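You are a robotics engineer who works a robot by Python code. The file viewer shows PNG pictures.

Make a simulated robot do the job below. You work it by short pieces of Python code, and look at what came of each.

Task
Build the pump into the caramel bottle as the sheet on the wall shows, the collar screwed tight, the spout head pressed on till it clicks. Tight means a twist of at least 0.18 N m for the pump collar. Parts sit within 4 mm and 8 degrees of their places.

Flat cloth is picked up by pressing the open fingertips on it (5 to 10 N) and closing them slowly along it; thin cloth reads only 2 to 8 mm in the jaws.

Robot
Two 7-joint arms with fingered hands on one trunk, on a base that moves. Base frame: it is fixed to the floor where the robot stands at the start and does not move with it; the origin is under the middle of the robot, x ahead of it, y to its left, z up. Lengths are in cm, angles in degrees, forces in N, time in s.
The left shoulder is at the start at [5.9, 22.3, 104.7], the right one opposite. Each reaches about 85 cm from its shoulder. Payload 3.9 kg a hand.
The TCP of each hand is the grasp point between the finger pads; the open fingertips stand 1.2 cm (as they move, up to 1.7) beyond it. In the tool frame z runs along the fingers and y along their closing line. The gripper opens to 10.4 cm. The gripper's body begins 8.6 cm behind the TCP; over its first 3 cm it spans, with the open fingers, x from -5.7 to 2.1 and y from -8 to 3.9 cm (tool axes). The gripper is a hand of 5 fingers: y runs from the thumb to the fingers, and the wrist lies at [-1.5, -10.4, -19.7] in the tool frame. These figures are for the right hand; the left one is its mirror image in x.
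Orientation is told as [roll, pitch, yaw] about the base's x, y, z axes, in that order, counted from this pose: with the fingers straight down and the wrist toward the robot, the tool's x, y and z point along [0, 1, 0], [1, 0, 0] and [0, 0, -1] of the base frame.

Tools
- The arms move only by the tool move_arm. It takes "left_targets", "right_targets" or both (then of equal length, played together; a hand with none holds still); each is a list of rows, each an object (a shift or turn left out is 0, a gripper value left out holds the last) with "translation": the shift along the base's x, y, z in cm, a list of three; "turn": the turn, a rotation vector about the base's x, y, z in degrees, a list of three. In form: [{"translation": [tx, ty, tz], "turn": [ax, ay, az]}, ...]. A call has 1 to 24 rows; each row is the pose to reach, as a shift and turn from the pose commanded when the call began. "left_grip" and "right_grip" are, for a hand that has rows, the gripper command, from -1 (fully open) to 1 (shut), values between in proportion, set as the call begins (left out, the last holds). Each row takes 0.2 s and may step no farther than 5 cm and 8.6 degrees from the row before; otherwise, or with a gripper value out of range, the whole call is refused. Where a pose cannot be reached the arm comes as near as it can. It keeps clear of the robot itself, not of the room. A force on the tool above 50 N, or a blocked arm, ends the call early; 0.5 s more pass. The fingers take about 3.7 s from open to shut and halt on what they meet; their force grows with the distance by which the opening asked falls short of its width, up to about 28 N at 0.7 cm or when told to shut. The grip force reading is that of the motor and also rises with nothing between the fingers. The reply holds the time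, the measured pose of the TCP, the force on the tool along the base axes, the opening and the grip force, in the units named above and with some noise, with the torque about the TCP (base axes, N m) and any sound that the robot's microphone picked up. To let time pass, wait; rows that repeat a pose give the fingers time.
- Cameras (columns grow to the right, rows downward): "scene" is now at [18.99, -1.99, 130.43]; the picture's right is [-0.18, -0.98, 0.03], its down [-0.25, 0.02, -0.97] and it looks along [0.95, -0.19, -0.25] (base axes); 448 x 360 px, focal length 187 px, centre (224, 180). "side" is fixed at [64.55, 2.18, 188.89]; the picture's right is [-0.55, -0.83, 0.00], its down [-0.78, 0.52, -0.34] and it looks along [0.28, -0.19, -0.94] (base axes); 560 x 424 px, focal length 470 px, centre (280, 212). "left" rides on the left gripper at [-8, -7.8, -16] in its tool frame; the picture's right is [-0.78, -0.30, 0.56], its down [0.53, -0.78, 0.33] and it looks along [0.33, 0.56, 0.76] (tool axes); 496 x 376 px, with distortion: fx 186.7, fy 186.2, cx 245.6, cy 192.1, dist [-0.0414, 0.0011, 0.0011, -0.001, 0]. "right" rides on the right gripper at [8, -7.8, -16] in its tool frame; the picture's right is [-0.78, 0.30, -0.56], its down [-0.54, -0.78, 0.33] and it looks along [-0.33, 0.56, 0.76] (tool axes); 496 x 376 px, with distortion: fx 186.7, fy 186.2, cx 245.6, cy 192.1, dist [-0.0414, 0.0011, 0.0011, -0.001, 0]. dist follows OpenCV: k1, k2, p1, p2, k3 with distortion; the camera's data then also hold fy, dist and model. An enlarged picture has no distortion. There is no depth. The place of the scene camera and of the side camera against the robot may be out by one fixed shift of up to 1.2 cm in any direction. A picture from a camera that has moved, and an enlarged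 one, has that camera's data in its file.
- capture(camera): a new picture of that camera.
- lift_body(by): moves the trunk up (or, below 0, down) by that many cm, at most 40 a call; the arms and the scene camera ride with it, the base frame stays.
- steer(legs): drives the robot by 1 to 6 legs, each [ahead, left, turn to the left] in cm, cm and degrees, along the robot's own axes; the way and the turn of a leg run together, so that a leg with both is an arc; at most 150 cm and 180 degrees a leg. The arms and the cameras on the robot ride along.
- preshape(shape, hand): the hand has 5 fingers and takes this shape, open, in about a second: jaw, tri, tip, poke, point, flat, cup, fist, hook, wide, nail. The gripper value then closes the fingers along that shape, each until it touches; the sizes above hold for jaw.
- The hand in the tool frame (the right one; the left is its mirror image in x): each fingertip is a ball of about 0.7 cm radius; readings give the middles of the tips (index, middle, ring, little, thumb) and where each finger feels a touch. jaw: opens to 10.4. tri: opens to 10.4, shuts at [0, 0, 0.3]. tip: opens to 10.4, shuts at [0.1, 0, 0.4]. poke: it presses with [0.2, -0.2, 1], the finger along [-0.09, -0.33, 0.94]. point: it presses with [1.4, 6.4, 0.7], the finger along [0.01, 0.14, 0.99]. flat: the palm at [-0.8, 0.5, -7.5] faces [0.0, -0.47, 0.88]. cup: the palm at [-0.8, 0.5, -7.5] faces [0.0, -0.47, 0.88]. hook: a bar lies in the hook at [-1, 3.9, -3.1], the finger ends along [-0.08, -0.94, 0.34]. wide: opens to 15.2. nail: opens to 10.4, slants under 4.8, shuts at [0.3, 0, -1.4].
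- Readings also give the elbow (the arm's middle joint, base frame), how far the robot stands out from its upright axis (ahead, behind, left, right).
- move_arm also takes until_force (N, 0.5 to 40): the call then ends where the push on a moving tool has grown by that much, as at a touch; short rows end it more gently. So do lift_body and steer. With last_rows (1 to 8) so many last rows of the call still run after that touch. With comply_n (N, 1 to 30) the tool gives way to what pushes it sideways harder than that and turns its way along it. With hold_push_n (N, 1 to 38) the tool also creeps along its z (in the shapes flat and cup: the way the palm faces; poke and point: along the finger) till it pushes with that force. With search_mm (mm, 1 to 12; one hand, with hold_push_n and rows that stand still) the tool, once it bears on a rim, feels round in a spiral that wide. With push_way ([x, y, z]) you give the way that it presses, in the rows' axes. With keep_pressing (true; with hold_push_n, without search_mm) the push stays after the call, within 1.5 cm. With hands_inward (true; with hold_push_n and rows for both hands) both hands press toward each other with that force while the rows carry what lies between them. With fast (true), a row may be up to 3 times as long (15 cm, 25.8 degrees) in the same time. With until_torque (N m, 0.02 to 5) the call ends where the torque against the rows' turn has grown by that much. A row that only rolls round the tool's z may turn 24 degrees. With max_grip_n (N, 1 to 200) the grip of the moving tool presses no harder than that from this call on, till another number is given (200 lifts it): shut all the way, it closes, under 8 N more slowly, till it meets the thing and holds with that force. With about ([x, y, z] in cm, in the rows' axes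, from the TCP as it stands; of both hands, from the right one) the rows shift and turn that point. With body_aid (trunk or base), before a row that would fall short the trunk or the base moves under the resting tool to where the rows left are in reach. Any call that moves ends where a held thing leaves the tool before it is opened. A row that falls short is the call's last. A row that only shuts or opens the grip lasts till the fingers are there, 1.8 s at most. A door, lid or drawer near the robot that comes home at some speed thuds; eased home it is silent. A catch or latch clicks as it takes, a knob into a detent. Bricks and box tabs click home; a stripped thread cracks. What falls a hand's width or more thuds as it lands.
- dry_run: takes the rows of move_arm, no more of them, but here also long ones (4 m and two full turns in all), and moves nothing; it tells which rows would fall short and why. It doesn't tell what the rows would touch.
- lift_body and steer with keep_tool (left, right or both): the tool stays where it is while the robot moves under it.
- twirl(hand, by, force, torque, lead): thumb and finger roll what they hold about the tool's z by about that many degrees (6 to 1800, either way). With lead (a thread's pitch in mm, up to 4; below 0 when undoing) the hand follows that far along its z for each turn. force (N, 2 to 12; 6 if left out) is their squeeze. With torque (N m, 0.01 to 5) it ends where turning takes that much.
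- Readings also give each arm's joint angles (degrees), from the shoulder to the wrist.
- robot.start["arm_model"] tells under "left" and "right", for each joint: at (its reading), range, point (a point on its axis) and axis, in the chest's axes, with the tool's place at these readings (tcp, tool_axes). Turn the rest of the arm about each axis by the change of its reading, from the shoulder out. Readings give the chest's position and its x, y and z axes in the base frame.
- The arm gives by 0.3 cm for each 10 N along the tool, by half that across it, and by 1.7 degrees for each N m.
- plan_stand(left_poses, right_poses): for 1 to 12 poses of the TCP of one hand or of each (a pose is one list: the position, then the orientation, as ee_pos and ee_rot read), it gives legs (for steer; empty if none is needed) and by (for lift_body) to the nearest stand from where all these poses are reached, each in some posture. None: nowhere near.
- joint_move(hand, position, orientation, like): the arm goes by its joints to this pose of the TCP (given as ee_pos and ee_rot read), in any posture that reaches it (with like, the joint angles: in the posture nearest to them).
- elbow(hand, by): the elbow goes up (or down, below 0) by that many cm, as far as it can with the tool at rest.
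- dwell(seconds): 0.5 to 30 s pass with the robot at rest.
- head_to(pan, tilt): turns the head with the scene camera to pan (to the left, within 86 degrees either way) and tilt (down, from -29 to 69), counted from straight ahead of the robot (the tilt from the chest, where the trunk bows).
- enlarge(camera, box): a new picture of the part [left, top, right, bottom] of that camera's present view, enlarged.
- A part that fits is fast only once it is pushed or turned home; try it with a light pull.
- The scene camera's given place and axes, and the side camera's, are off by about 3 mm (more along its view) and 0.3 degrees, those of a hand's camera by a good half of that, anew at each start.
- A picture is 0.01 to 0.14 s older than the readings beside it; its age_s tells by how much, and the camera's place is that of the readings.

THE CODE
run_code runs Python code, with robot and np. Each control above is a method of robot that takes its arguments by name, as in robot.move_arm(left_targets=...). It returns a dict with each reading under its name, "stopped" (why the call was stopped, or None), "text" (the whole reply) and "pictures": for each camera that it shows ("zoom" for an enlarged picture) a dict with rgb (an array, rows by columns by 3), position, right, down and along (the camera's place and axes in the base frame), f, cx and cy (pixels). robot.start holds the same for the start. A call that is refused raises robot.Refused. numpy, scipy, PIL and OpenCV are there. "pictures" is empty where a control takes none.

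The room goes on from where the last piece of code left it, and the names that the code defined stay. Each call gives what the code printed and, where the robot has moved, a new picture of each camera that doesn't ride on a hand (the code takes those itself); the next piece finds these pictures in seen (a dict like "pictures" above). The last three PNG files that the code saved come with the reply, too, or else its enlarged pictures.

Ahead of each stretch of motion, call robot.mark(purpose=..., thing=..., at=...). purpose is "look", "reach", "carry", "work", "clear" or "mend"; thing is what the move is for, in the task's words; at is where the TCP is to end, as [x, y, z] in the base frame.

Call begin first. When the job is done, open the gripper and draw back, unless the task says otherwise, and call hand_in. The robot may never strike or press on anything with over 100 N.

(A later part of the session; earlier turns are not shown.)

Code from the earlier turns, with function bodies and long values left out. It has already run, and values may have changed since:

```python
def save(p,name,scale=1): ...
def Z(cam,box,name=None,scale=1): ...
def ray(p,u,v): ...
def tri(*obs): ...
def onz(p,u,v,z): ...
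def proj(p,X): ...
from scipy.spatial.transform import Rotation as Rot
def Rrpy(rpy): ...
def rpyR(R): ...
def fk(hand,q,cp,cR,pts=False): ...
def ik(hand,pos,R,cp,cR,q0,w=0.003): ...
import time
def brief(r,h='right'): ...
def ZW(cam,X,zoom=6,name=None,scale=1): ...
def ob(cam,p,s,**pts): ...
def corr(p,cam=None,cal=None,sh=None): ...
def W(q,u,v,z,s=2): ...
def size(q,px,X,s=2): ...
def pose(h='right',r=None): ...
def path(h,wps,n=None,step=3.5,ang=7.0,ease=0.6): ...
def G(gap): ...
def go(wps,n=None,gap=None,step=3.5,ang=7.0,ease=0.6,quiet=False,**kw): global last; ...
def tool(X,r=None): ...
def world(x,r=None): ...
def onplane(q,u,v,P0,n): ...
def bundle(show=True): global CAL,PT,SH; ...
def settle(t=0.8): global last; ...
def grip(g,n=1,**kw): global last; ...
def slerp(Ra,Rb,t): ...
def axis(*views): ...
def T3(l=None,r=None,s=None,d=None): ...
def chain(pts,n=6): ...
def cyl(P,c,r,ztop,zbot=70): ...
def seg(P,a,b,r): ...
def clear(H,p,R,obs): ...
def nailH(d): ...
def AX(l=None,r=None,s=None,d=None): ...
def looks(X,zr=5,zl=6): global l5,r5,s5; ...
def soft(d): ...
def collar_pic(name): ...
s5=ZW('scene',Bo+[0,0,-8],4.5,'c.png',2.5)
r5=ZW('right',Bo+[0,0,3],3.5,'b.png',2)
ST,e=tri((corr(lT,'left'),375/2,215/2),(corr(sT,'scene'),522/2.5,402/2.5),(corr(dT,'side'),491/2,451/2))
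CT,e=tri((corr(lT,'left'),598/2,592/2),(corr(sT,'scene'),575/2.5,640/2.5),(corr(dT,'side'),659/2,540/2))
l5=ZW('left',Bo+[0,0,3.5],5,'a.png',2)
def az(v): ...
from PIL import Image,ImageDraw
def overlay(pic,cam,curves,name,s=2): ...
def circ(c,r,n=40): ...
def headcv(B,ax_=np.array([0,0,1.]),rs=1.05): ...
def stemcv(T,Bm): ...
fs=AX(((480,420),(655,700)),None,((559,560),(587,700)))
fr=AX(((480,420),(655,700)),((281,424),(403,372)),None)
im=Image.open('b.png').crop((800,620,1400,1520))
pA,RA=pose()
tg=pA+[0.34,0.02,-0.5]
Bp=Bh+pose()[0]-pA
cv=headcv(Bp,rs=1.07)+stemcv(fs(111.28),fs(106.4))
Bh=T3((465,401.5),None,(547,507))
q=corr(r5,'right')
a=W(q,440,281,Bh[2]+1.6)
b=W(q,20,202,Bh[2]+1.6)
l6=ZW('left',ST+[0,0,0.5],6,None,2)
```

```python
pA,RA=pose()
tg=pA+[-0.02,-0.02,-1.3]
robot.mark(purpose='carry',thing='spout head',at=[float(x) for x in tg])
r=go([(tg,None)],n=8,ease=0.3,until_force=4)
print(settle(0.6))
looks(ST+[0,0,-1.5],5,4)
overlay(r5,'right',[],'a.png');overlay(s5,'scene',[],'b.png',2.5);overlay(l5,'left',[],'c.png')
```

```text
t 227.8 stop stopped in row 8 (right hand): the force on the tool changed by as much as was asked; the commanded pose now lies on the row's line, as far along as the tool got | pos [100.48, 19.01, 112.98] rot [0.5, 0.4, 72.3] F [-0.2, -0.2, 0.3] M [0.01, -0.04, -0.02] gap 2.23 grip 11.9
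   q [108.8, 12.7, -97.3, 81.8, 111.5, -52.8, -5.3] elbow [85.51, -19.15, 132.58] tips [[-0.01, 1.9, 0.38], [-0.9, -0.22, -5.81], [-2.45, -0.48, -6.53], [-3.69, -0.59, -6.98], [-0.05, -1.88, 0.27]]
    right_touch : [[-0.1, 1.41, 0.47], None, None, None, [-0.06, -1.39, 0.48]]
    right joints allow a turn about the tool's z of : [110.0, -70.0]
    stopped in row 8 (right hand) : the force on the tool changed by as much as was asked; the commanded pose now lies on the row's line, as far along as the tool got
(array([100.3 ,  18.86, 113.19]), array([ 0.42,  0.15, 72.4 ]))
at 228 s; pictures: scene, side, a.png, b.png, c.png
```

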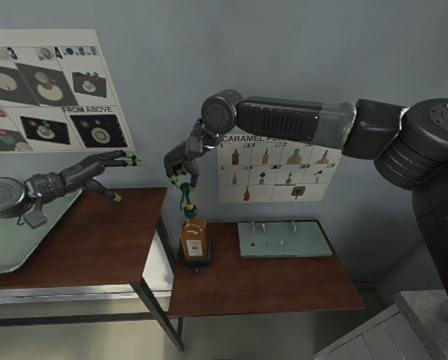

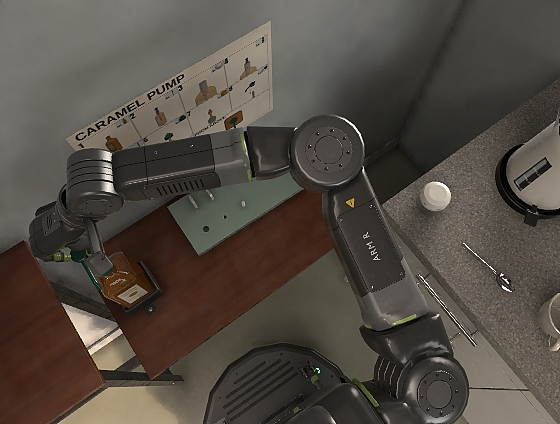

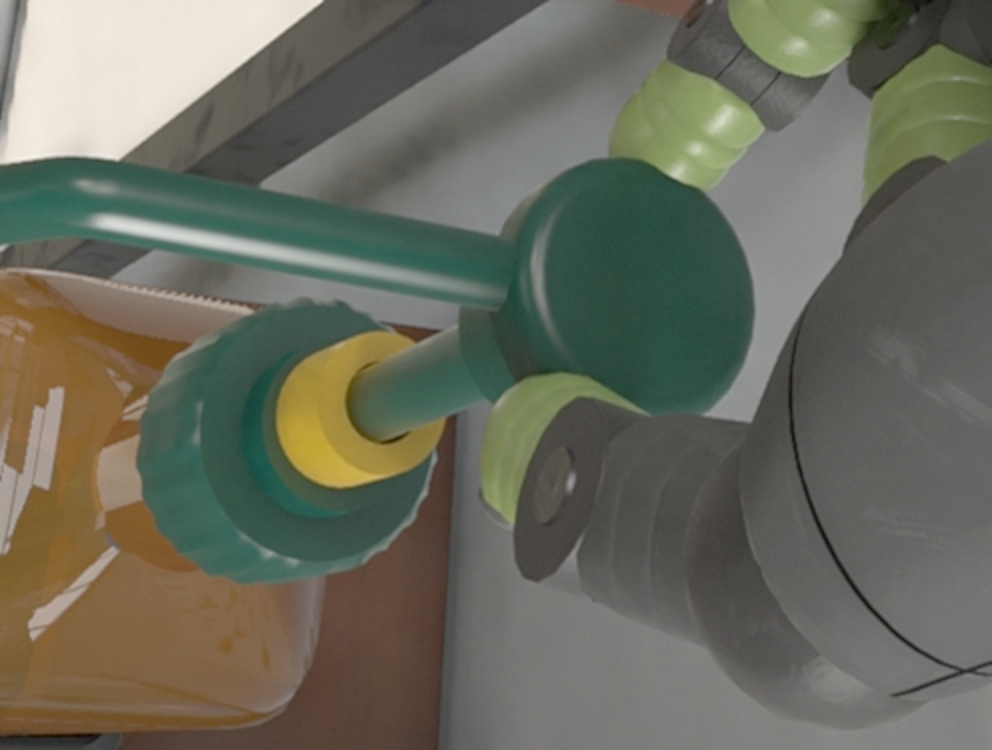

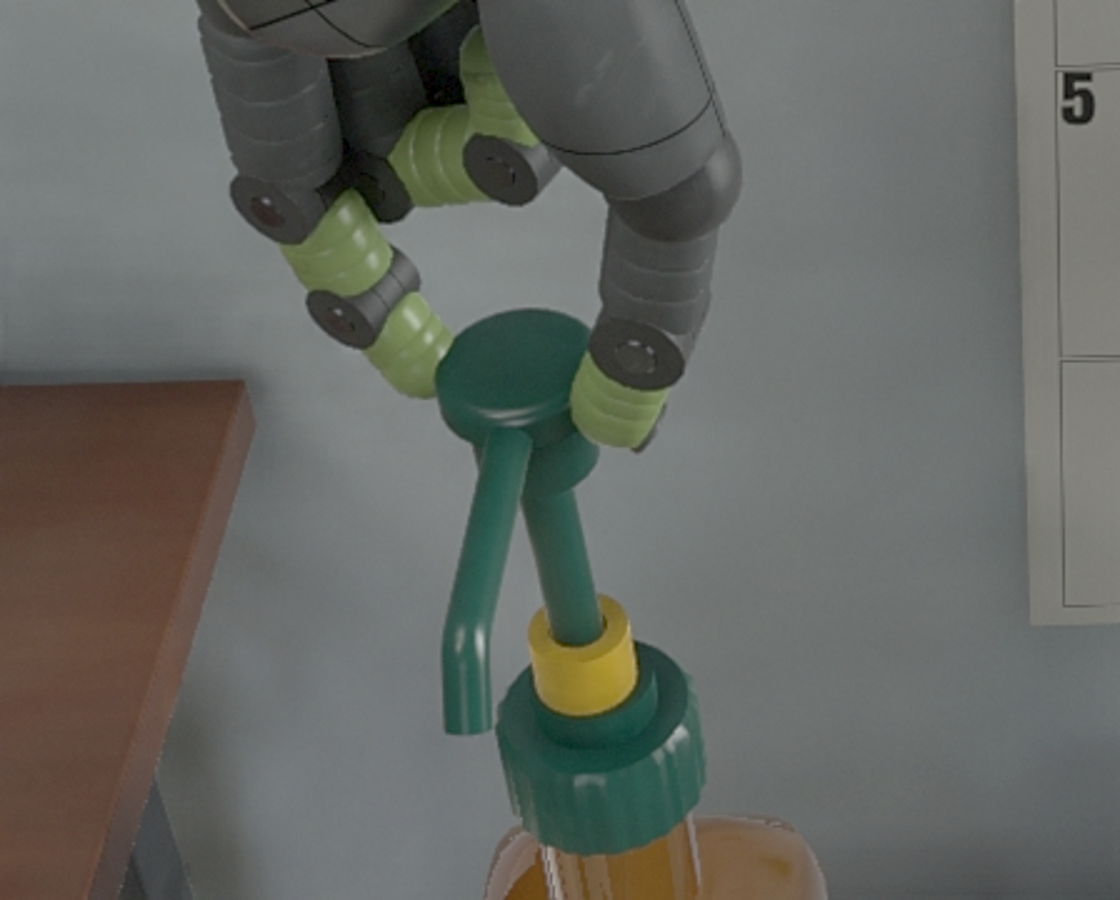

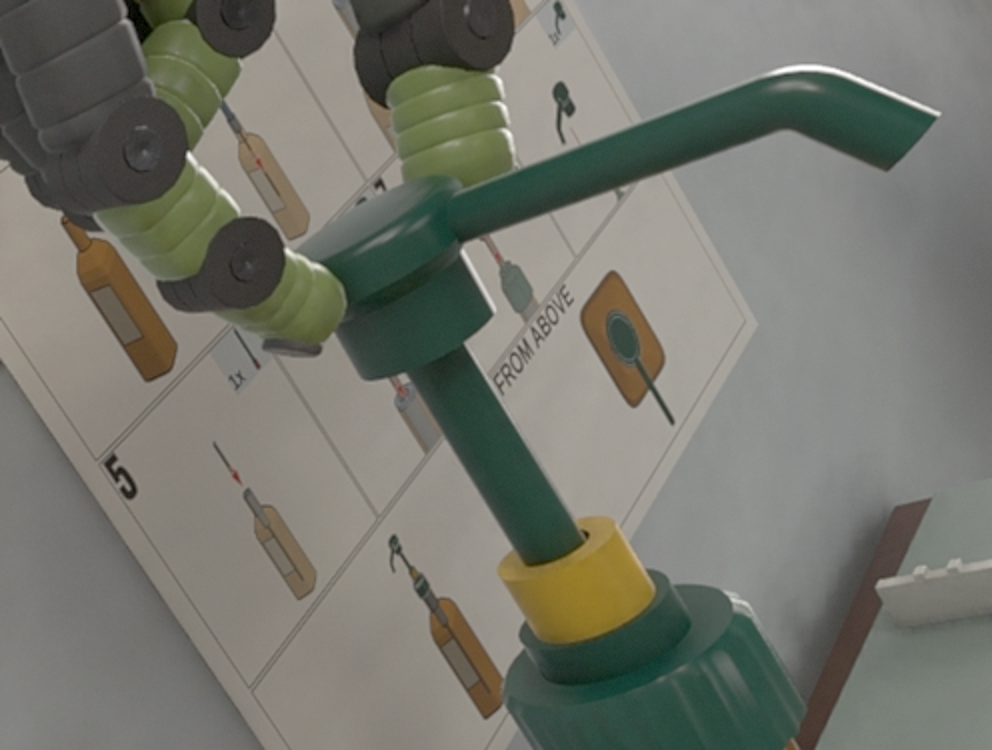

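```python
pA,RA=pose()
tg=pA+[0.08,-0.05,-4.2]
robot.mark(purpose='work',thing='spout head',at=[float(x) for x in tg])
r=go([(tg,None)],n=22,ease=0.6,until_force=24,right_grip=1,max_grip_n=24)
print(r['text'])
print(settle(0.4))
looks(ST+[0,0,-1.5],5,4)
overlay(r5,'right',[],'a.png');overlay(s5,'scene',[],'b.png',2.5);overlay(l5,'left',[],'c.png')
```

```text
t 231.1 stop stopped in row 14 (right hand): the force on the tool changed by as much as was asked; the commanded pose now lies on the row's line, as far along as the tool got | pos [100.56, 19.07, 112.32] rot [0.2, -0.2, 72.2] F [0.2, -0.9, 5.6] M [-0.03, 0.02, -0.01] gap 2.16 grip 23.9
   q [107.6, 12.8, -97.0, 82.2, 109.9, -52.2, -4.7] elbow [86.23, -18.97, 132.1] tips [[-0.02, 1.8, 0.43], [-0.9, -0.22, -5.81], [-2.45, -0.48, -6.53], [-3.69, -0.59, -6.98], [0.19, -1.82, 0.34]]
    right_touch : [[0.02, 1.48, 0.46], None, None, None, [0.05, -1.38, 0.22]]
    right joints allow a turn about the tool's z of : [110.0, -70.0]
    heard : snap
    stopped in row 14 (right hand) : the force on the tool changed by as much as was asked; the commanded pose now lies on the row's line, as far along as the tool got
time_s: 231.1
left_ee_pos: [103.85, 35.71, 112.26]
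left_ee_rot: [-0.3, -44.9, -44.8]
left_contact_force: [0.7, 1.4, 0.0]
left_moment: [-0.02, -0.02, -0.02]
left_finger_gap: 10.37
left_grip_force: 0.1
left_shape: jaw
left_fingertips: [[-0.53, 5.82, 0.29], [1.01, 5.91, 0.41], [2.76, 6.03, -0.07], [4.3, 5.7, -1.91], [0.0, -5.92, 0.19]]
left_joint angles: [31.7, 72.5, -26.5, 106.3, 128.2, -27.7, -50.8]
left_elbow: [61.39, 61.87, 114.48]
right_ee_pos: [100.56, 19.07, 112.32]
right_ee_rot: [0.2, -0.2, 72.2]
right_contact_force: [0.2, -0.9, 5.6]
right_moment: [-0.03, 0.02, -0.01]
right_finger_gap: 2.16
right_grip_force: 23.9
right_shape: tip
right_fingertips: [[-0.02, 1.8, 0.43], [-0.9, -0.22, -5.81], [-2.45, -0.48, -6.53], [-3.69, -0.59, -6.98], [0.19, -1.82, 0.34]]
right_touch: [[0.02, 1.48, 0.46], -, -, -, [0.05, -1.38, 0.22]]
right_joint angles: [107.6, 12.8, -97.0, 82.2, 109.9, -52.2, -4.7]
right_elbow: [86.23, -18.97, 132.1]
right joints allow a turn about the tool's z of: [110.0, -70.0]
trunk travel left (down, up): [-34.2, 5.0]
robot x, y, heading: [53.35, 8.43, 0.4]
stands out: [56.7, 34.0, 60.8, 34.0]
chest position: [50.92, 8.53, 122.64]
chest axes: [[0.9999, 0.0045, -0.0114], [-0.0045, 1.0, -0.0019], [0.0114, 0.0019, 0.9999]]
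head pan, tilt: [0.0, 37.9]
heard: snap
stopped in row 14 (right hand): the force on the tool changed by as much as was asked; the commanded pose now lies on the row's line, as far along as the tool got
(array([100.4 ,  18.99, 112.44]), array([ 0.28, -0.31, 72.13]))
at 231 s; pictures: scene, side, a.png, b.png, c.png
```

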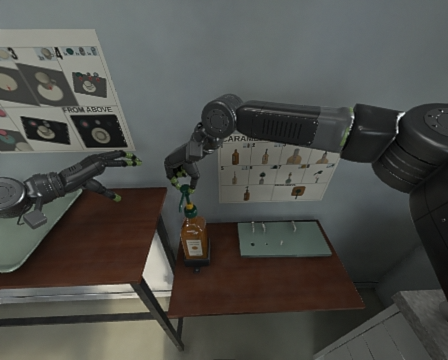

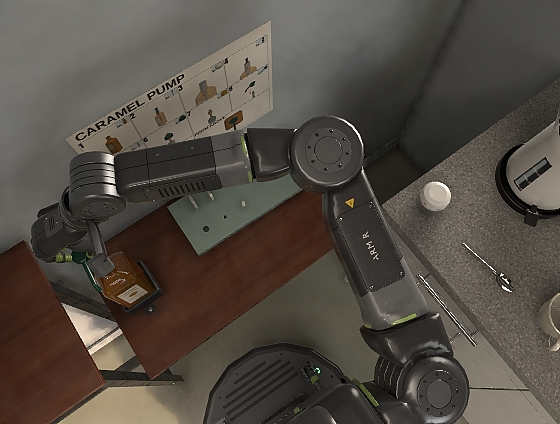

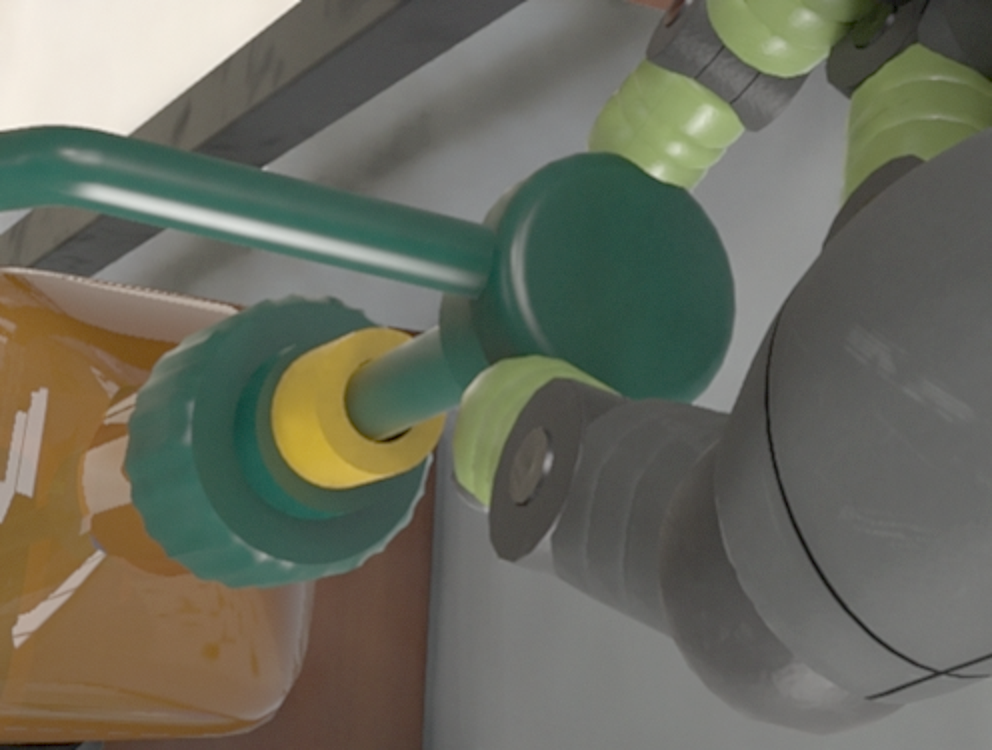

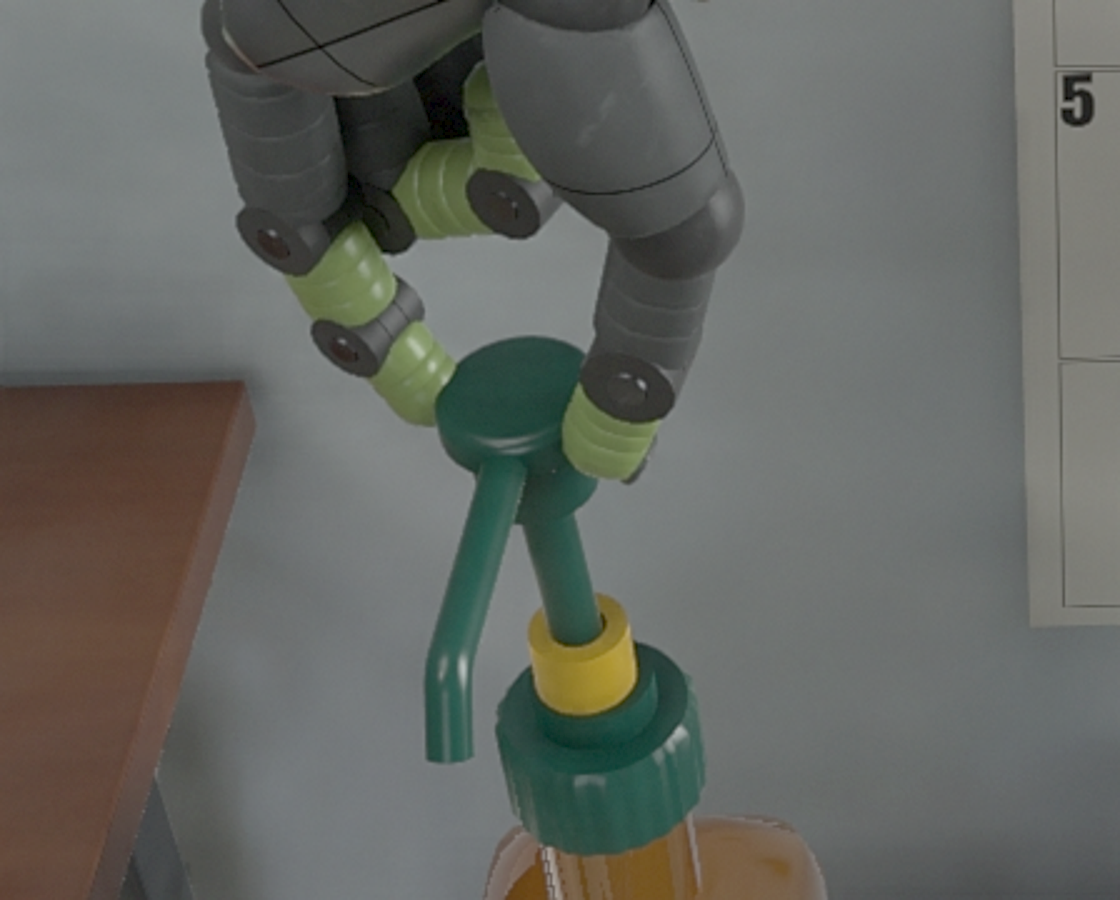

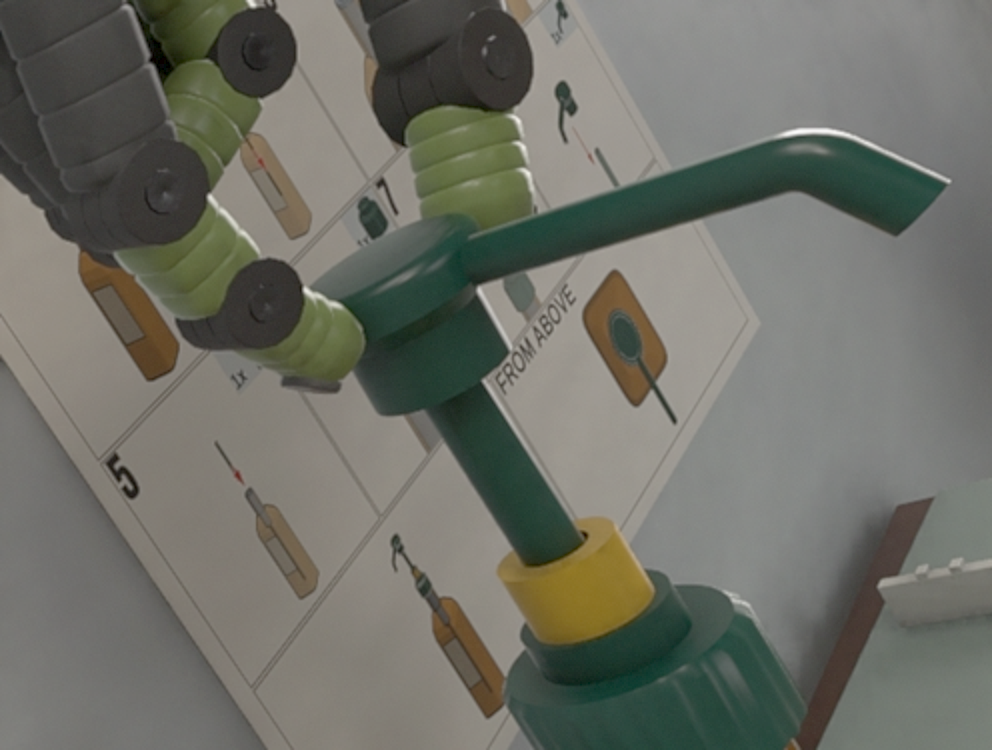

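```python
B2=T3((443,379),None,(536,482))
e1=T3((803,158),(70,165),(450,652))
n1=T3((923,209),None,(449,758))
r1=T3((478,259),(485,258),(502,468))
print('az',az(e1-r1),az(e1-B2),az(n1-B2),'slope',np.degrees(np.arctan2(e1[2]-r1[2],np.hypot(*(e1-r1)[:2]))))
q=corr(s5,'scene')
a=W(q,500,478,B2[2]+1.6,2.5);b=W(q,454,636,B2[2]+1.6,2.5);print(a,b,az(b-a),az(b-B2))
q=corr(r5,'right')
a=W(q,470,254,B2[2]+1.6);b=W(q,110,171,B2[2]+1.6);print(a,b,az(b-a))
overlay(l5,'left',headcv(B2,rs=1.07),'c.png')
```

```text
[100.75  18.84 110.08] [0.04 0.04] tool [-0.39 -0.05  2.36]
    [ 95.01  19.17 111.45] [0.12 0.13 0.21] tool [ 5.18 -1.49  1.01]
    [ 94.19  19.18 110.11] [0.01 0.01] tool [ 5.96 -1.74  2.35]
    [ 99.21  18.98 111.83] [0.07 0.05 0.07] tool [ 1.13 -0.38  0.62]
az 177.4098140322171 176.70961376165135 177.03305644467736 slope -5.164574583115061
[ 99.2   19.   111.68] [ 95.43  19.09 111.68] 178.62059714918652 177.28490034710416
[ 99.12  19.09 111.68] [ 95.21  19.14 111.68] 179.34354341823786
at 231 s; pictures: c.png
```

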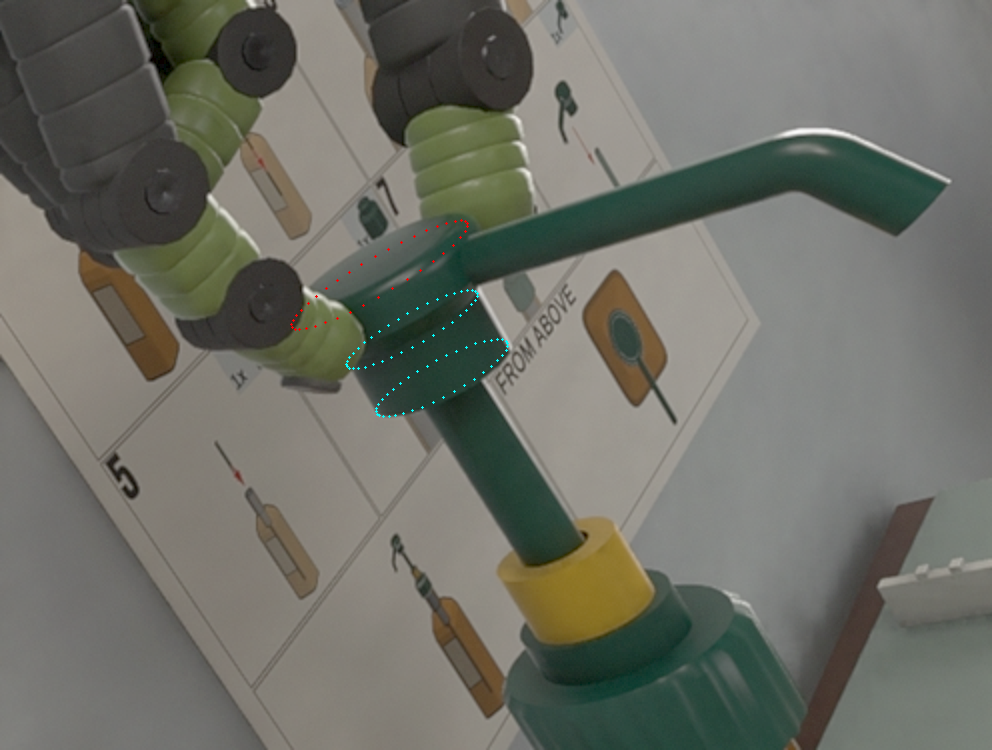

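```python
looks(ST+[0,0,-3.5],5,3.5)
cv=headcv(np.r_[CT[:2],110.08],rs=1.07)+[(circ(CT,1.2),'yellow'),(circ(CT-[0,0,0.85],2.0),'yellow'),(circ(CT-[0,0,3.3],2.1),'yellow'),([np.r_[CT[:2],z] for z in np.arange(96,113,.25)],'white')]
overlay(r5,'right',cv,'a.png');overlay(s5,'scene',cv,'b.png',5);overlay(l5,'left',cv,'c.png')
im=Image.open('b.png').crop((750,400,1500,1700));im.save('b.png')
```

```text
at 231 s; pictures: a.png, c.png, b.png
```

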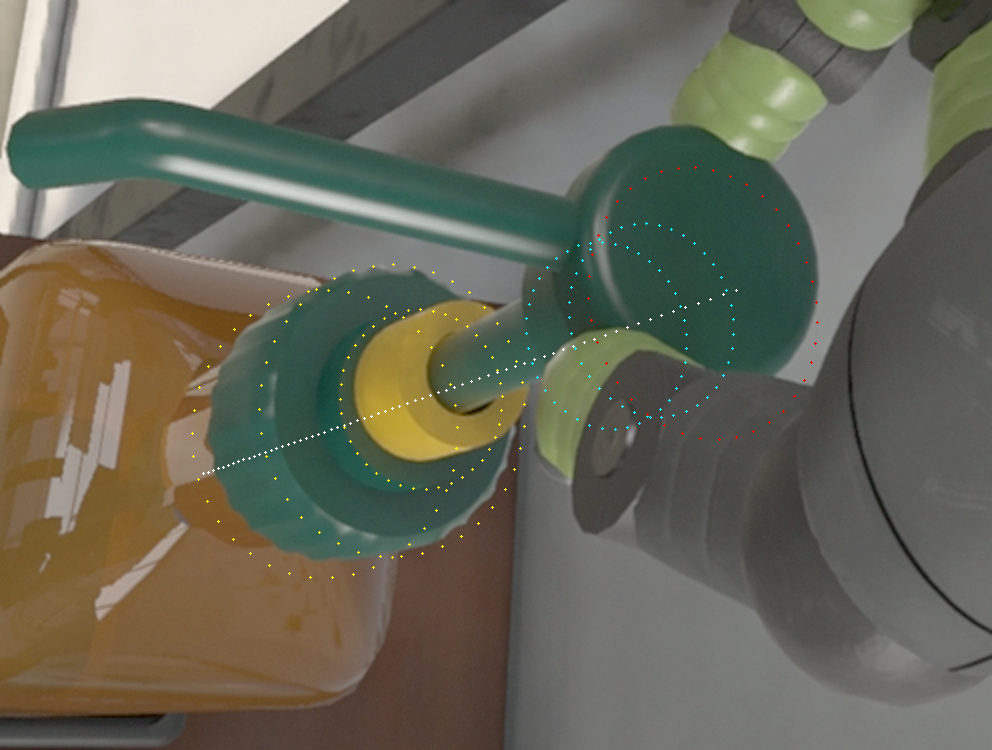

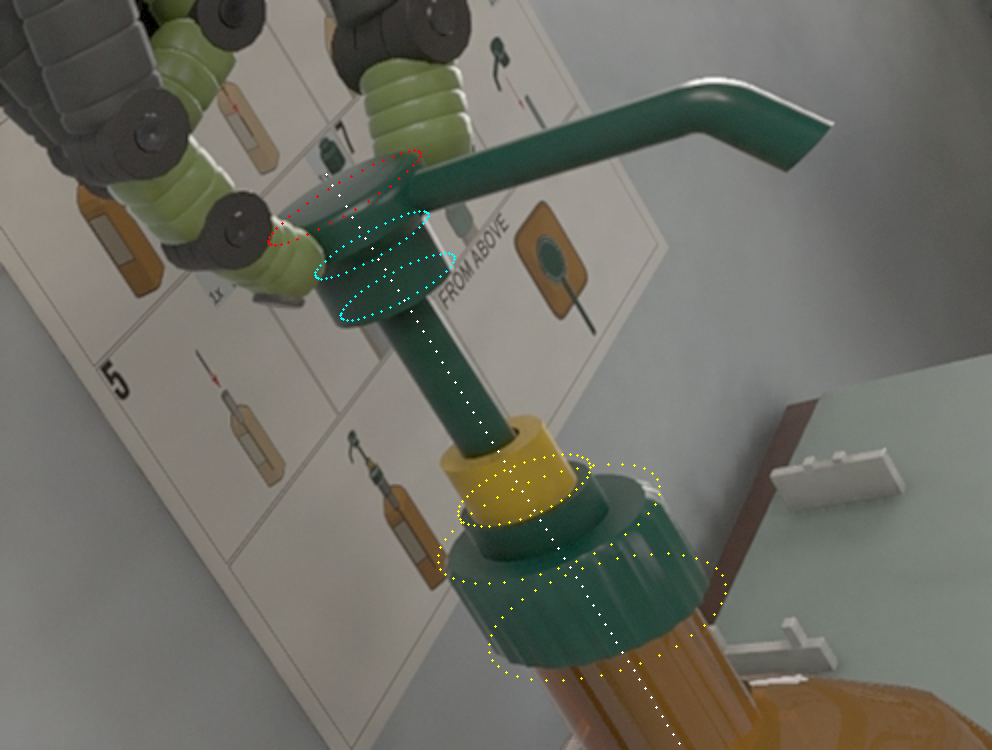

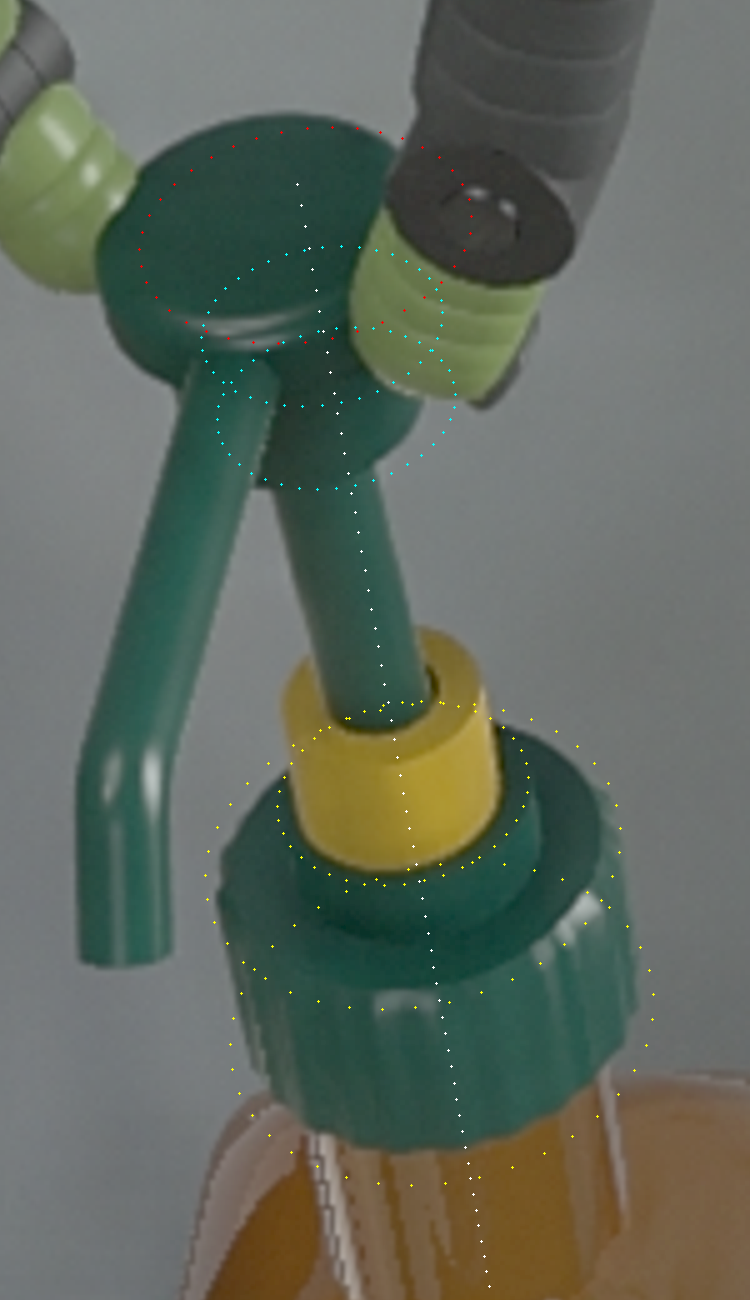

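```python
pA,RA=pose()
tg=pA+[0.03,-0.28,0.14]
Rt=Rot.from_euler('z',2.8,degrees=True).as_matrix()@RA
robot.mark(purpose='work',thing='spout head',at=[float(x) for x in tg])
rows=path('right',[(tg,Rt)],4,ease=0.6);rows+=rows[-1:]*2
r=robot.move_arm(right_targets=rows);last=r;brief(r)
print(settle(0.4))
looks(ST+[0,0,-3.5],5,3.5)
overlay(r5,'right',cv,'a.png');overlay(s5,'scene',cv,'b.png',5);overlay(l5,'left',cv,'c.png')
im=Image.open('b.png').crop((750,400,1500,1700));im.save('b.png')
```

```text
t 232.5 stop None | pos [100.71, 18.69, 112.44] rot [-0.1, 0.1, 75.1] F [0.4, 1.5, 5.4] M [0.06, 0.02, 0.01] gap 2.15 grip 24.0
   q [106.6, 13.3, -95.7, 81.4, 111.2, -53.8, -9.2] elbow [86.43, -19.43, 131.55] tips [[-0.02, 1.8, 0.43], [-0.9, -0.22, -5.81], [-2.45, -0.48, -6.53], [-3.69, -0.59, -6.98], [0.19, -1.82, 0.34]]
    left_mean force : [-0.2, 0.05, 0.45]
    right_mean force : [-0.38, 1.2, 3.44]
    right_touch : [[-0.01, 1.54, 0.3], None, None, None, [0.07, -1.4, 0.29]]
    right joints allow a turn about the tool's z of : [110.0, -70.0]
(array([100.46,  18.51, 112.45]), array([ 0.09,  0.02, 75.12]))
at 233 s; pictures: scene, side, a.png, c.png, b.png
```

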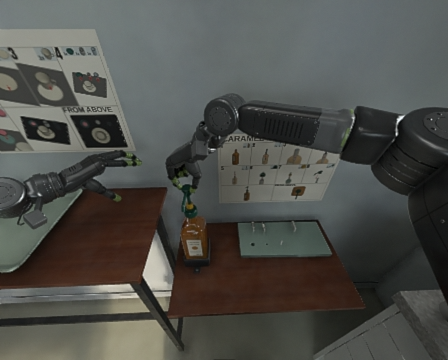

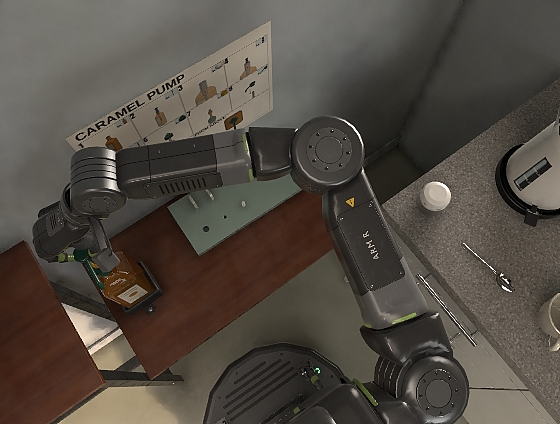

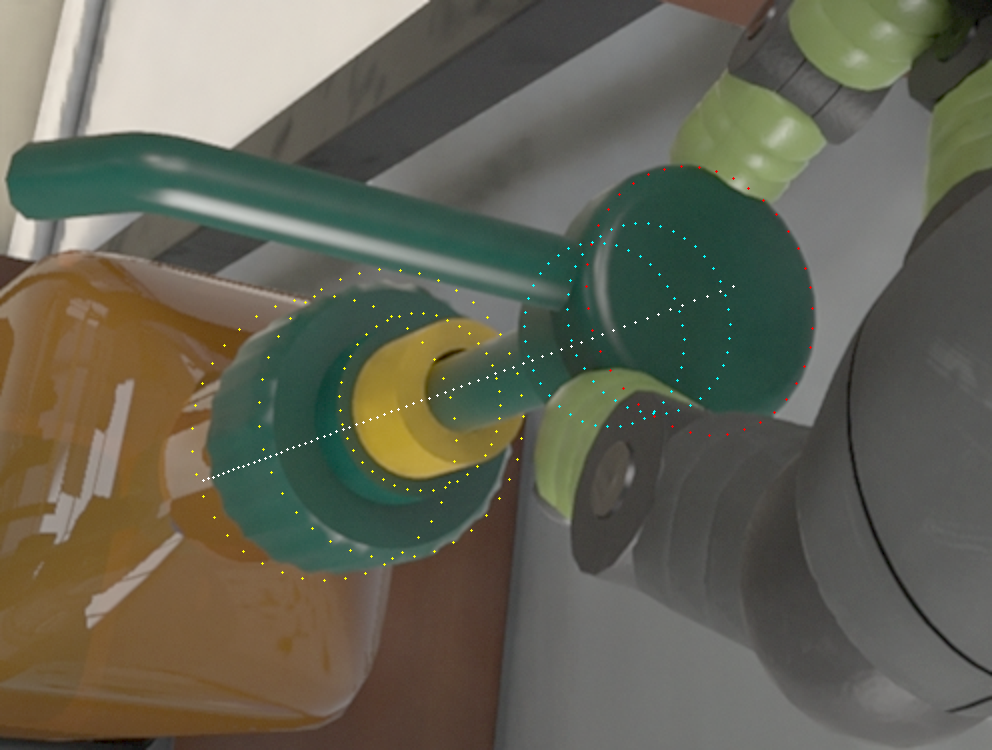

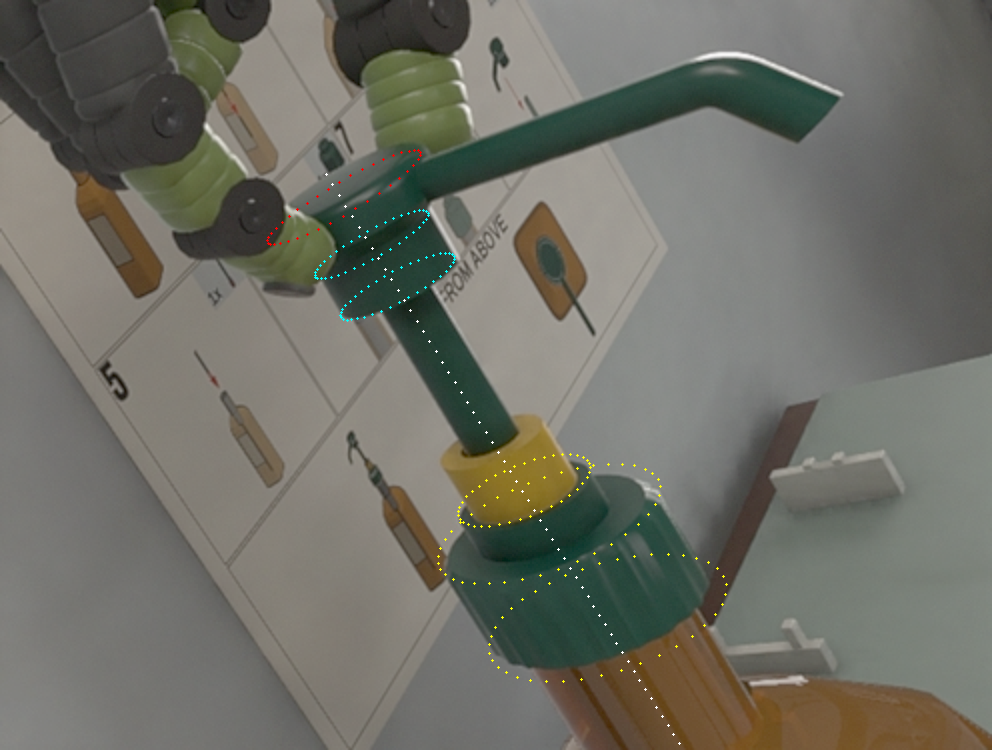

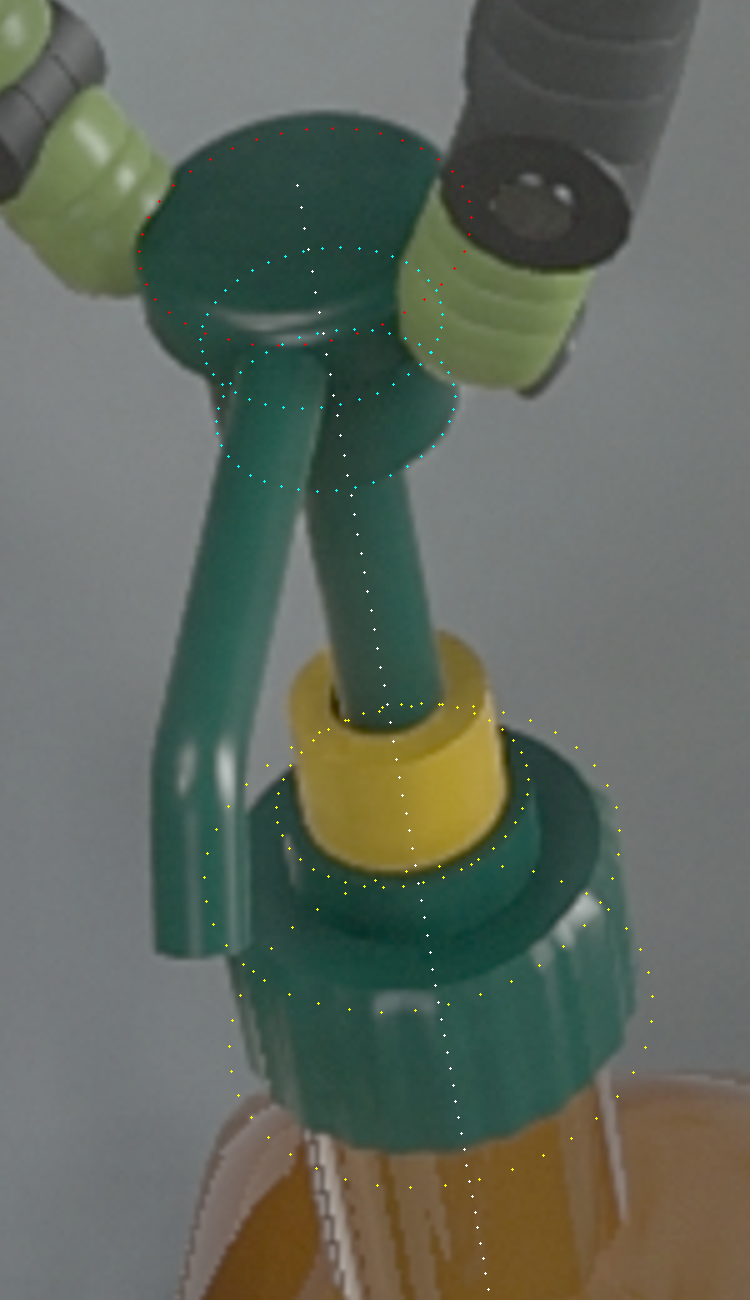

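```python
pA,RA=pose();pSeat=pA.copy()
tg=pA+[0,0,0.5]
robot.mark(purpose='work',thing='spout head',at=[float(x) for x in tg])
rows=path('right',[(tg,None)],7,ease=0.2);rows+=rows[-1:]*3
r=robot.move_arm(right_targets=rows,until_force=6.5);last=r;brief(r)
print(settle(0.4))
looks(ST+[0,0,-3.5],5,3.5)
overlay(r5,'right',cv[:3],'a.png');overlay(s5,'scene',cv[:3],'b.png',5);overlay(l5,'left',cv[:3],'c.png')
im=Image.open('b.png').crop((750,400,1500,1700));im.save('b.png')
```

```text
t 234.7 stop None | pos [100.63, 18.59, 112.61] rot [0.1, 0.3, 75.1] F [0.8, 0.3, -5.2] M [0.02, 0.02, 0.0] gap 2.1 grip 24.0
   q [106.7, 13.1, -95.5, 81.2, 111.3, -54.3, -9.1] elbow [86.17, -19.06, 131.45] tips [[-0.02, 1.8, 0.43], [-0.9, -0.22, -5.81], [-2.45, -0.48, -6.53], [-3.69, -0.59, -6.98], [0.19, -1.82, 0.34]]
    left_mean force : [-0.01, -0.1, 0.21]
    right_mean force : [0.21, 0.2, -4.48]
    right_touch : [[-0.05, 1.51, 0.5], None, None, None, [0.13, -1.42, 0.22]]
    right joints allow a turn about the tool's z of : [110.0, -70.0]
(array([100.52,  18.53, 112.74]), array([ 0.06,  0.26, 75.05]))
at 235 s; pictures: scene, side, a.png, c.png, b.png
```

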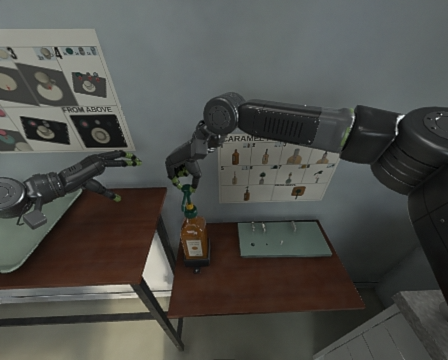

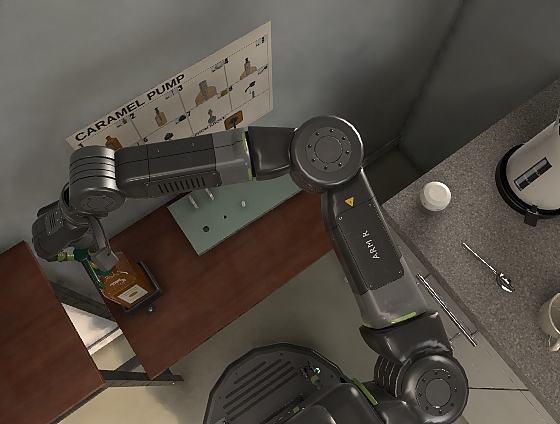

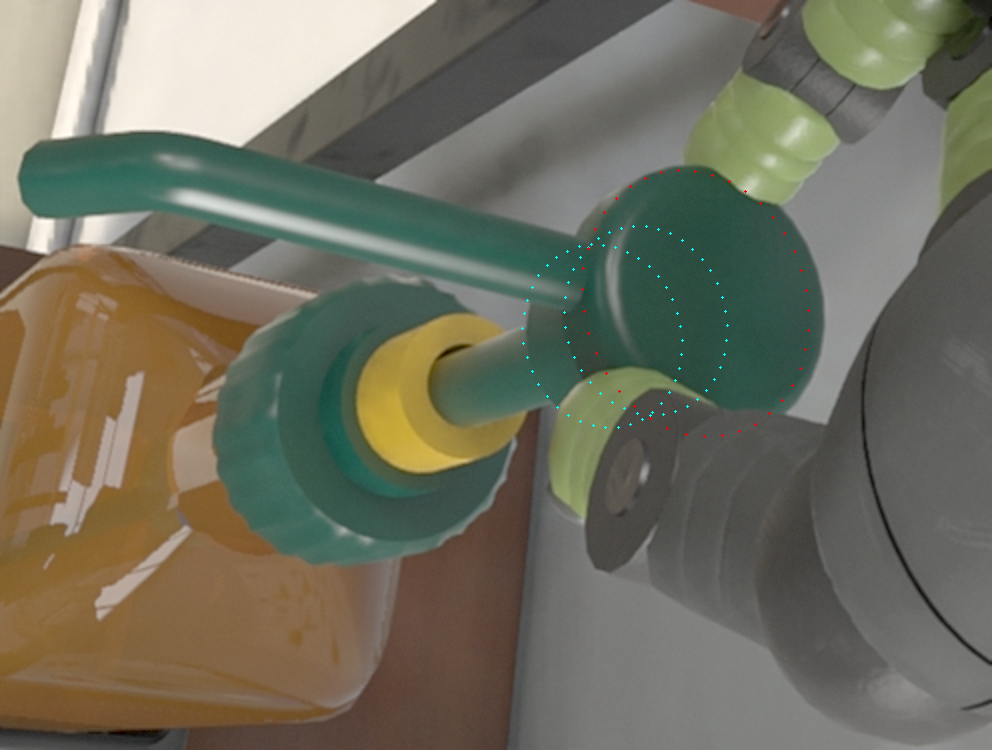

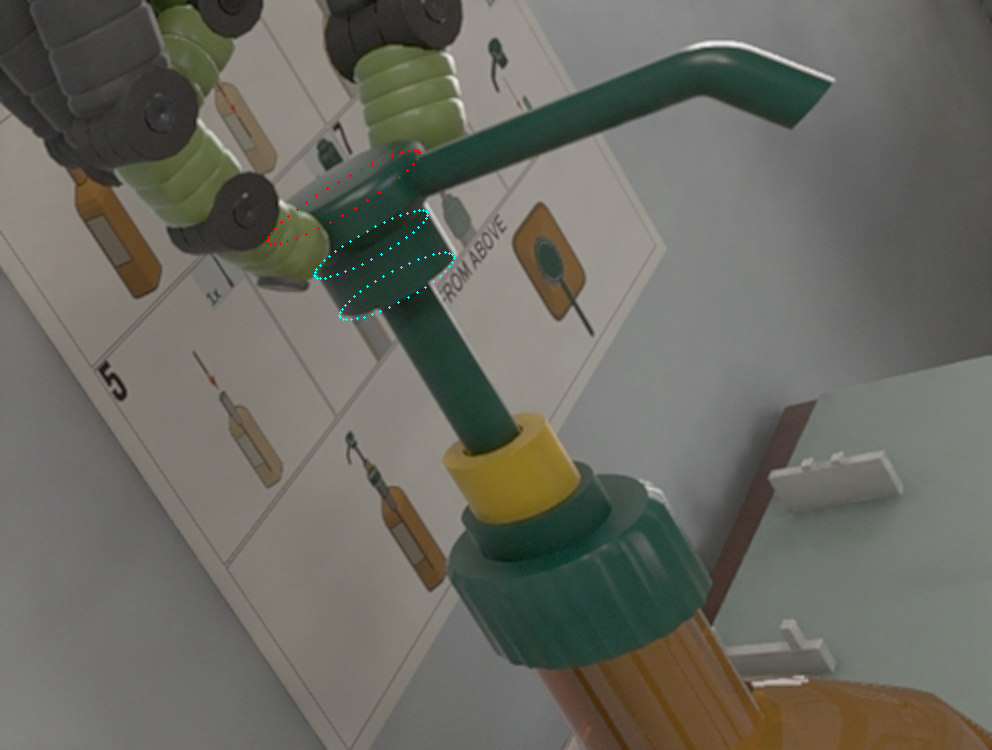

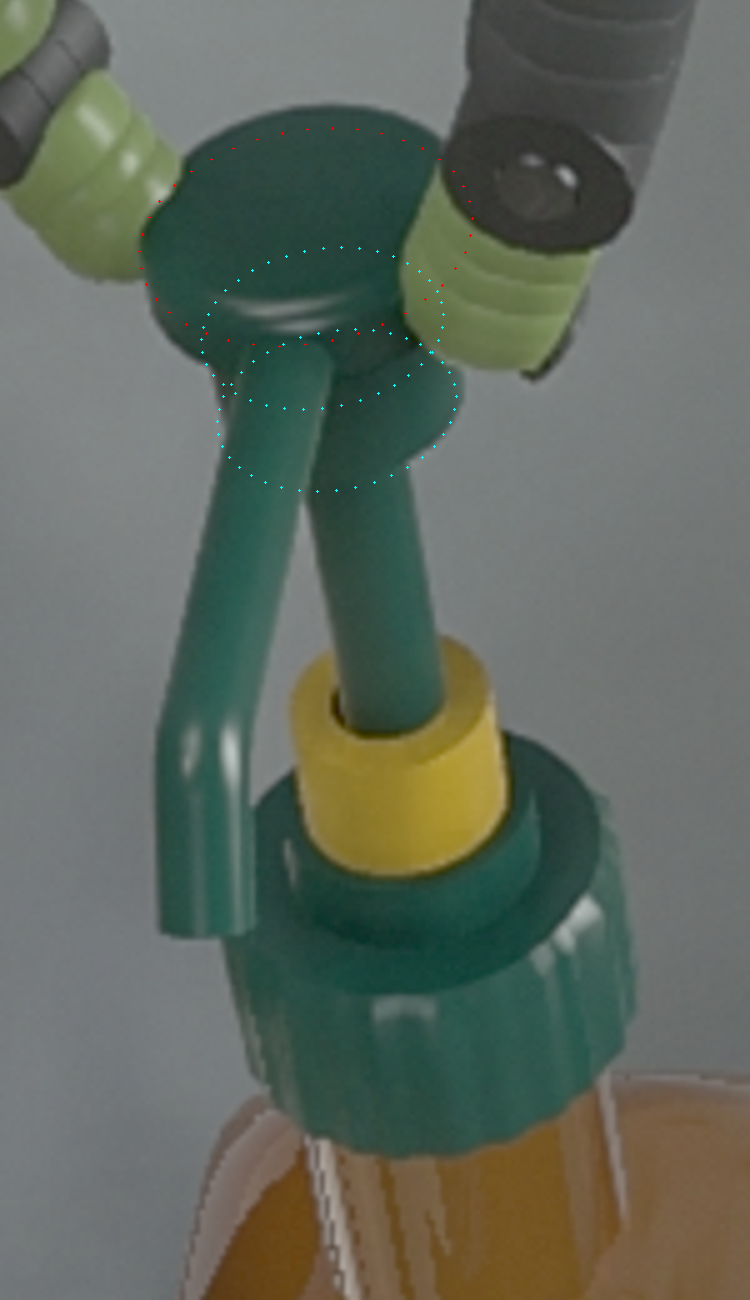

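```python
pA,RA=pose()
end=pA+[-5,-11,11]
robot.mark(purpose='clear',thing='spout head',at=[float(x) for x in end])
up=path('right',[(pA+[0,0,3.5],None),(pA+[-1.5,-3,8],None),(end,None)],11,ease=0.95)
for w in up: w['translation'][2]-=0.2
rows=[{'translation':[0,0,z],'turn':[0,0,0]} for z in (-0.2,-0.2,-0.2,-0.2)]+up
d=robot.dry_run(right_targets=rows)['text'];print(d)
assert 'every row is in reach' in d
r=robot.move_arm(right_targets=rows[:4],right_grip=G(6.0));last=r;brief(r)
print(settle(0.3))
ZW('scene',ST+[0,0,-2],6,'b.png',2);
```

```text
every row is in reach
right fingertips at the last pose, as now bent (base frame): [[96.0, 9.3, 123.1], [96.4, 7.1, 129.3], [97.9, 6.4, 130.0], [99.1, 6.1, 130.5], [94.9, 5.9, 123.2]]
t 236.1 stop None | pos [100.67, 18.54, 112.63] rot [0.1, 0.3, 75.1] F [0.2, 0.6, 0.2] M [0.0, -0.01, 0.02] gap 5.81 grip 0.1
   q [106.6, 13.1, -95.4, 81.1, 111.3, -54.4, -9.3] elbow [86.17, -19.06, 131.45] tips [[0.02, 3.62, 0.4], [-0.87, -0.22, -4.87], [-2.47, -0.68, -5.94], [-3.65, -0.85, -6.57], [0.04, -3.72, 0.32]]
    left_mean force : [0.39, -0.13, 0.18]
    right_mean force : [0.03, 0.17, -0.68]
    right joints allow a turn about the tool's z of : [110.0, -70.0]
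(array([100.55,  18.48, 112.75]), array([ 0.03,  0.24, 75.04]))
at 236 s; pictures: scene, side, b.png
```

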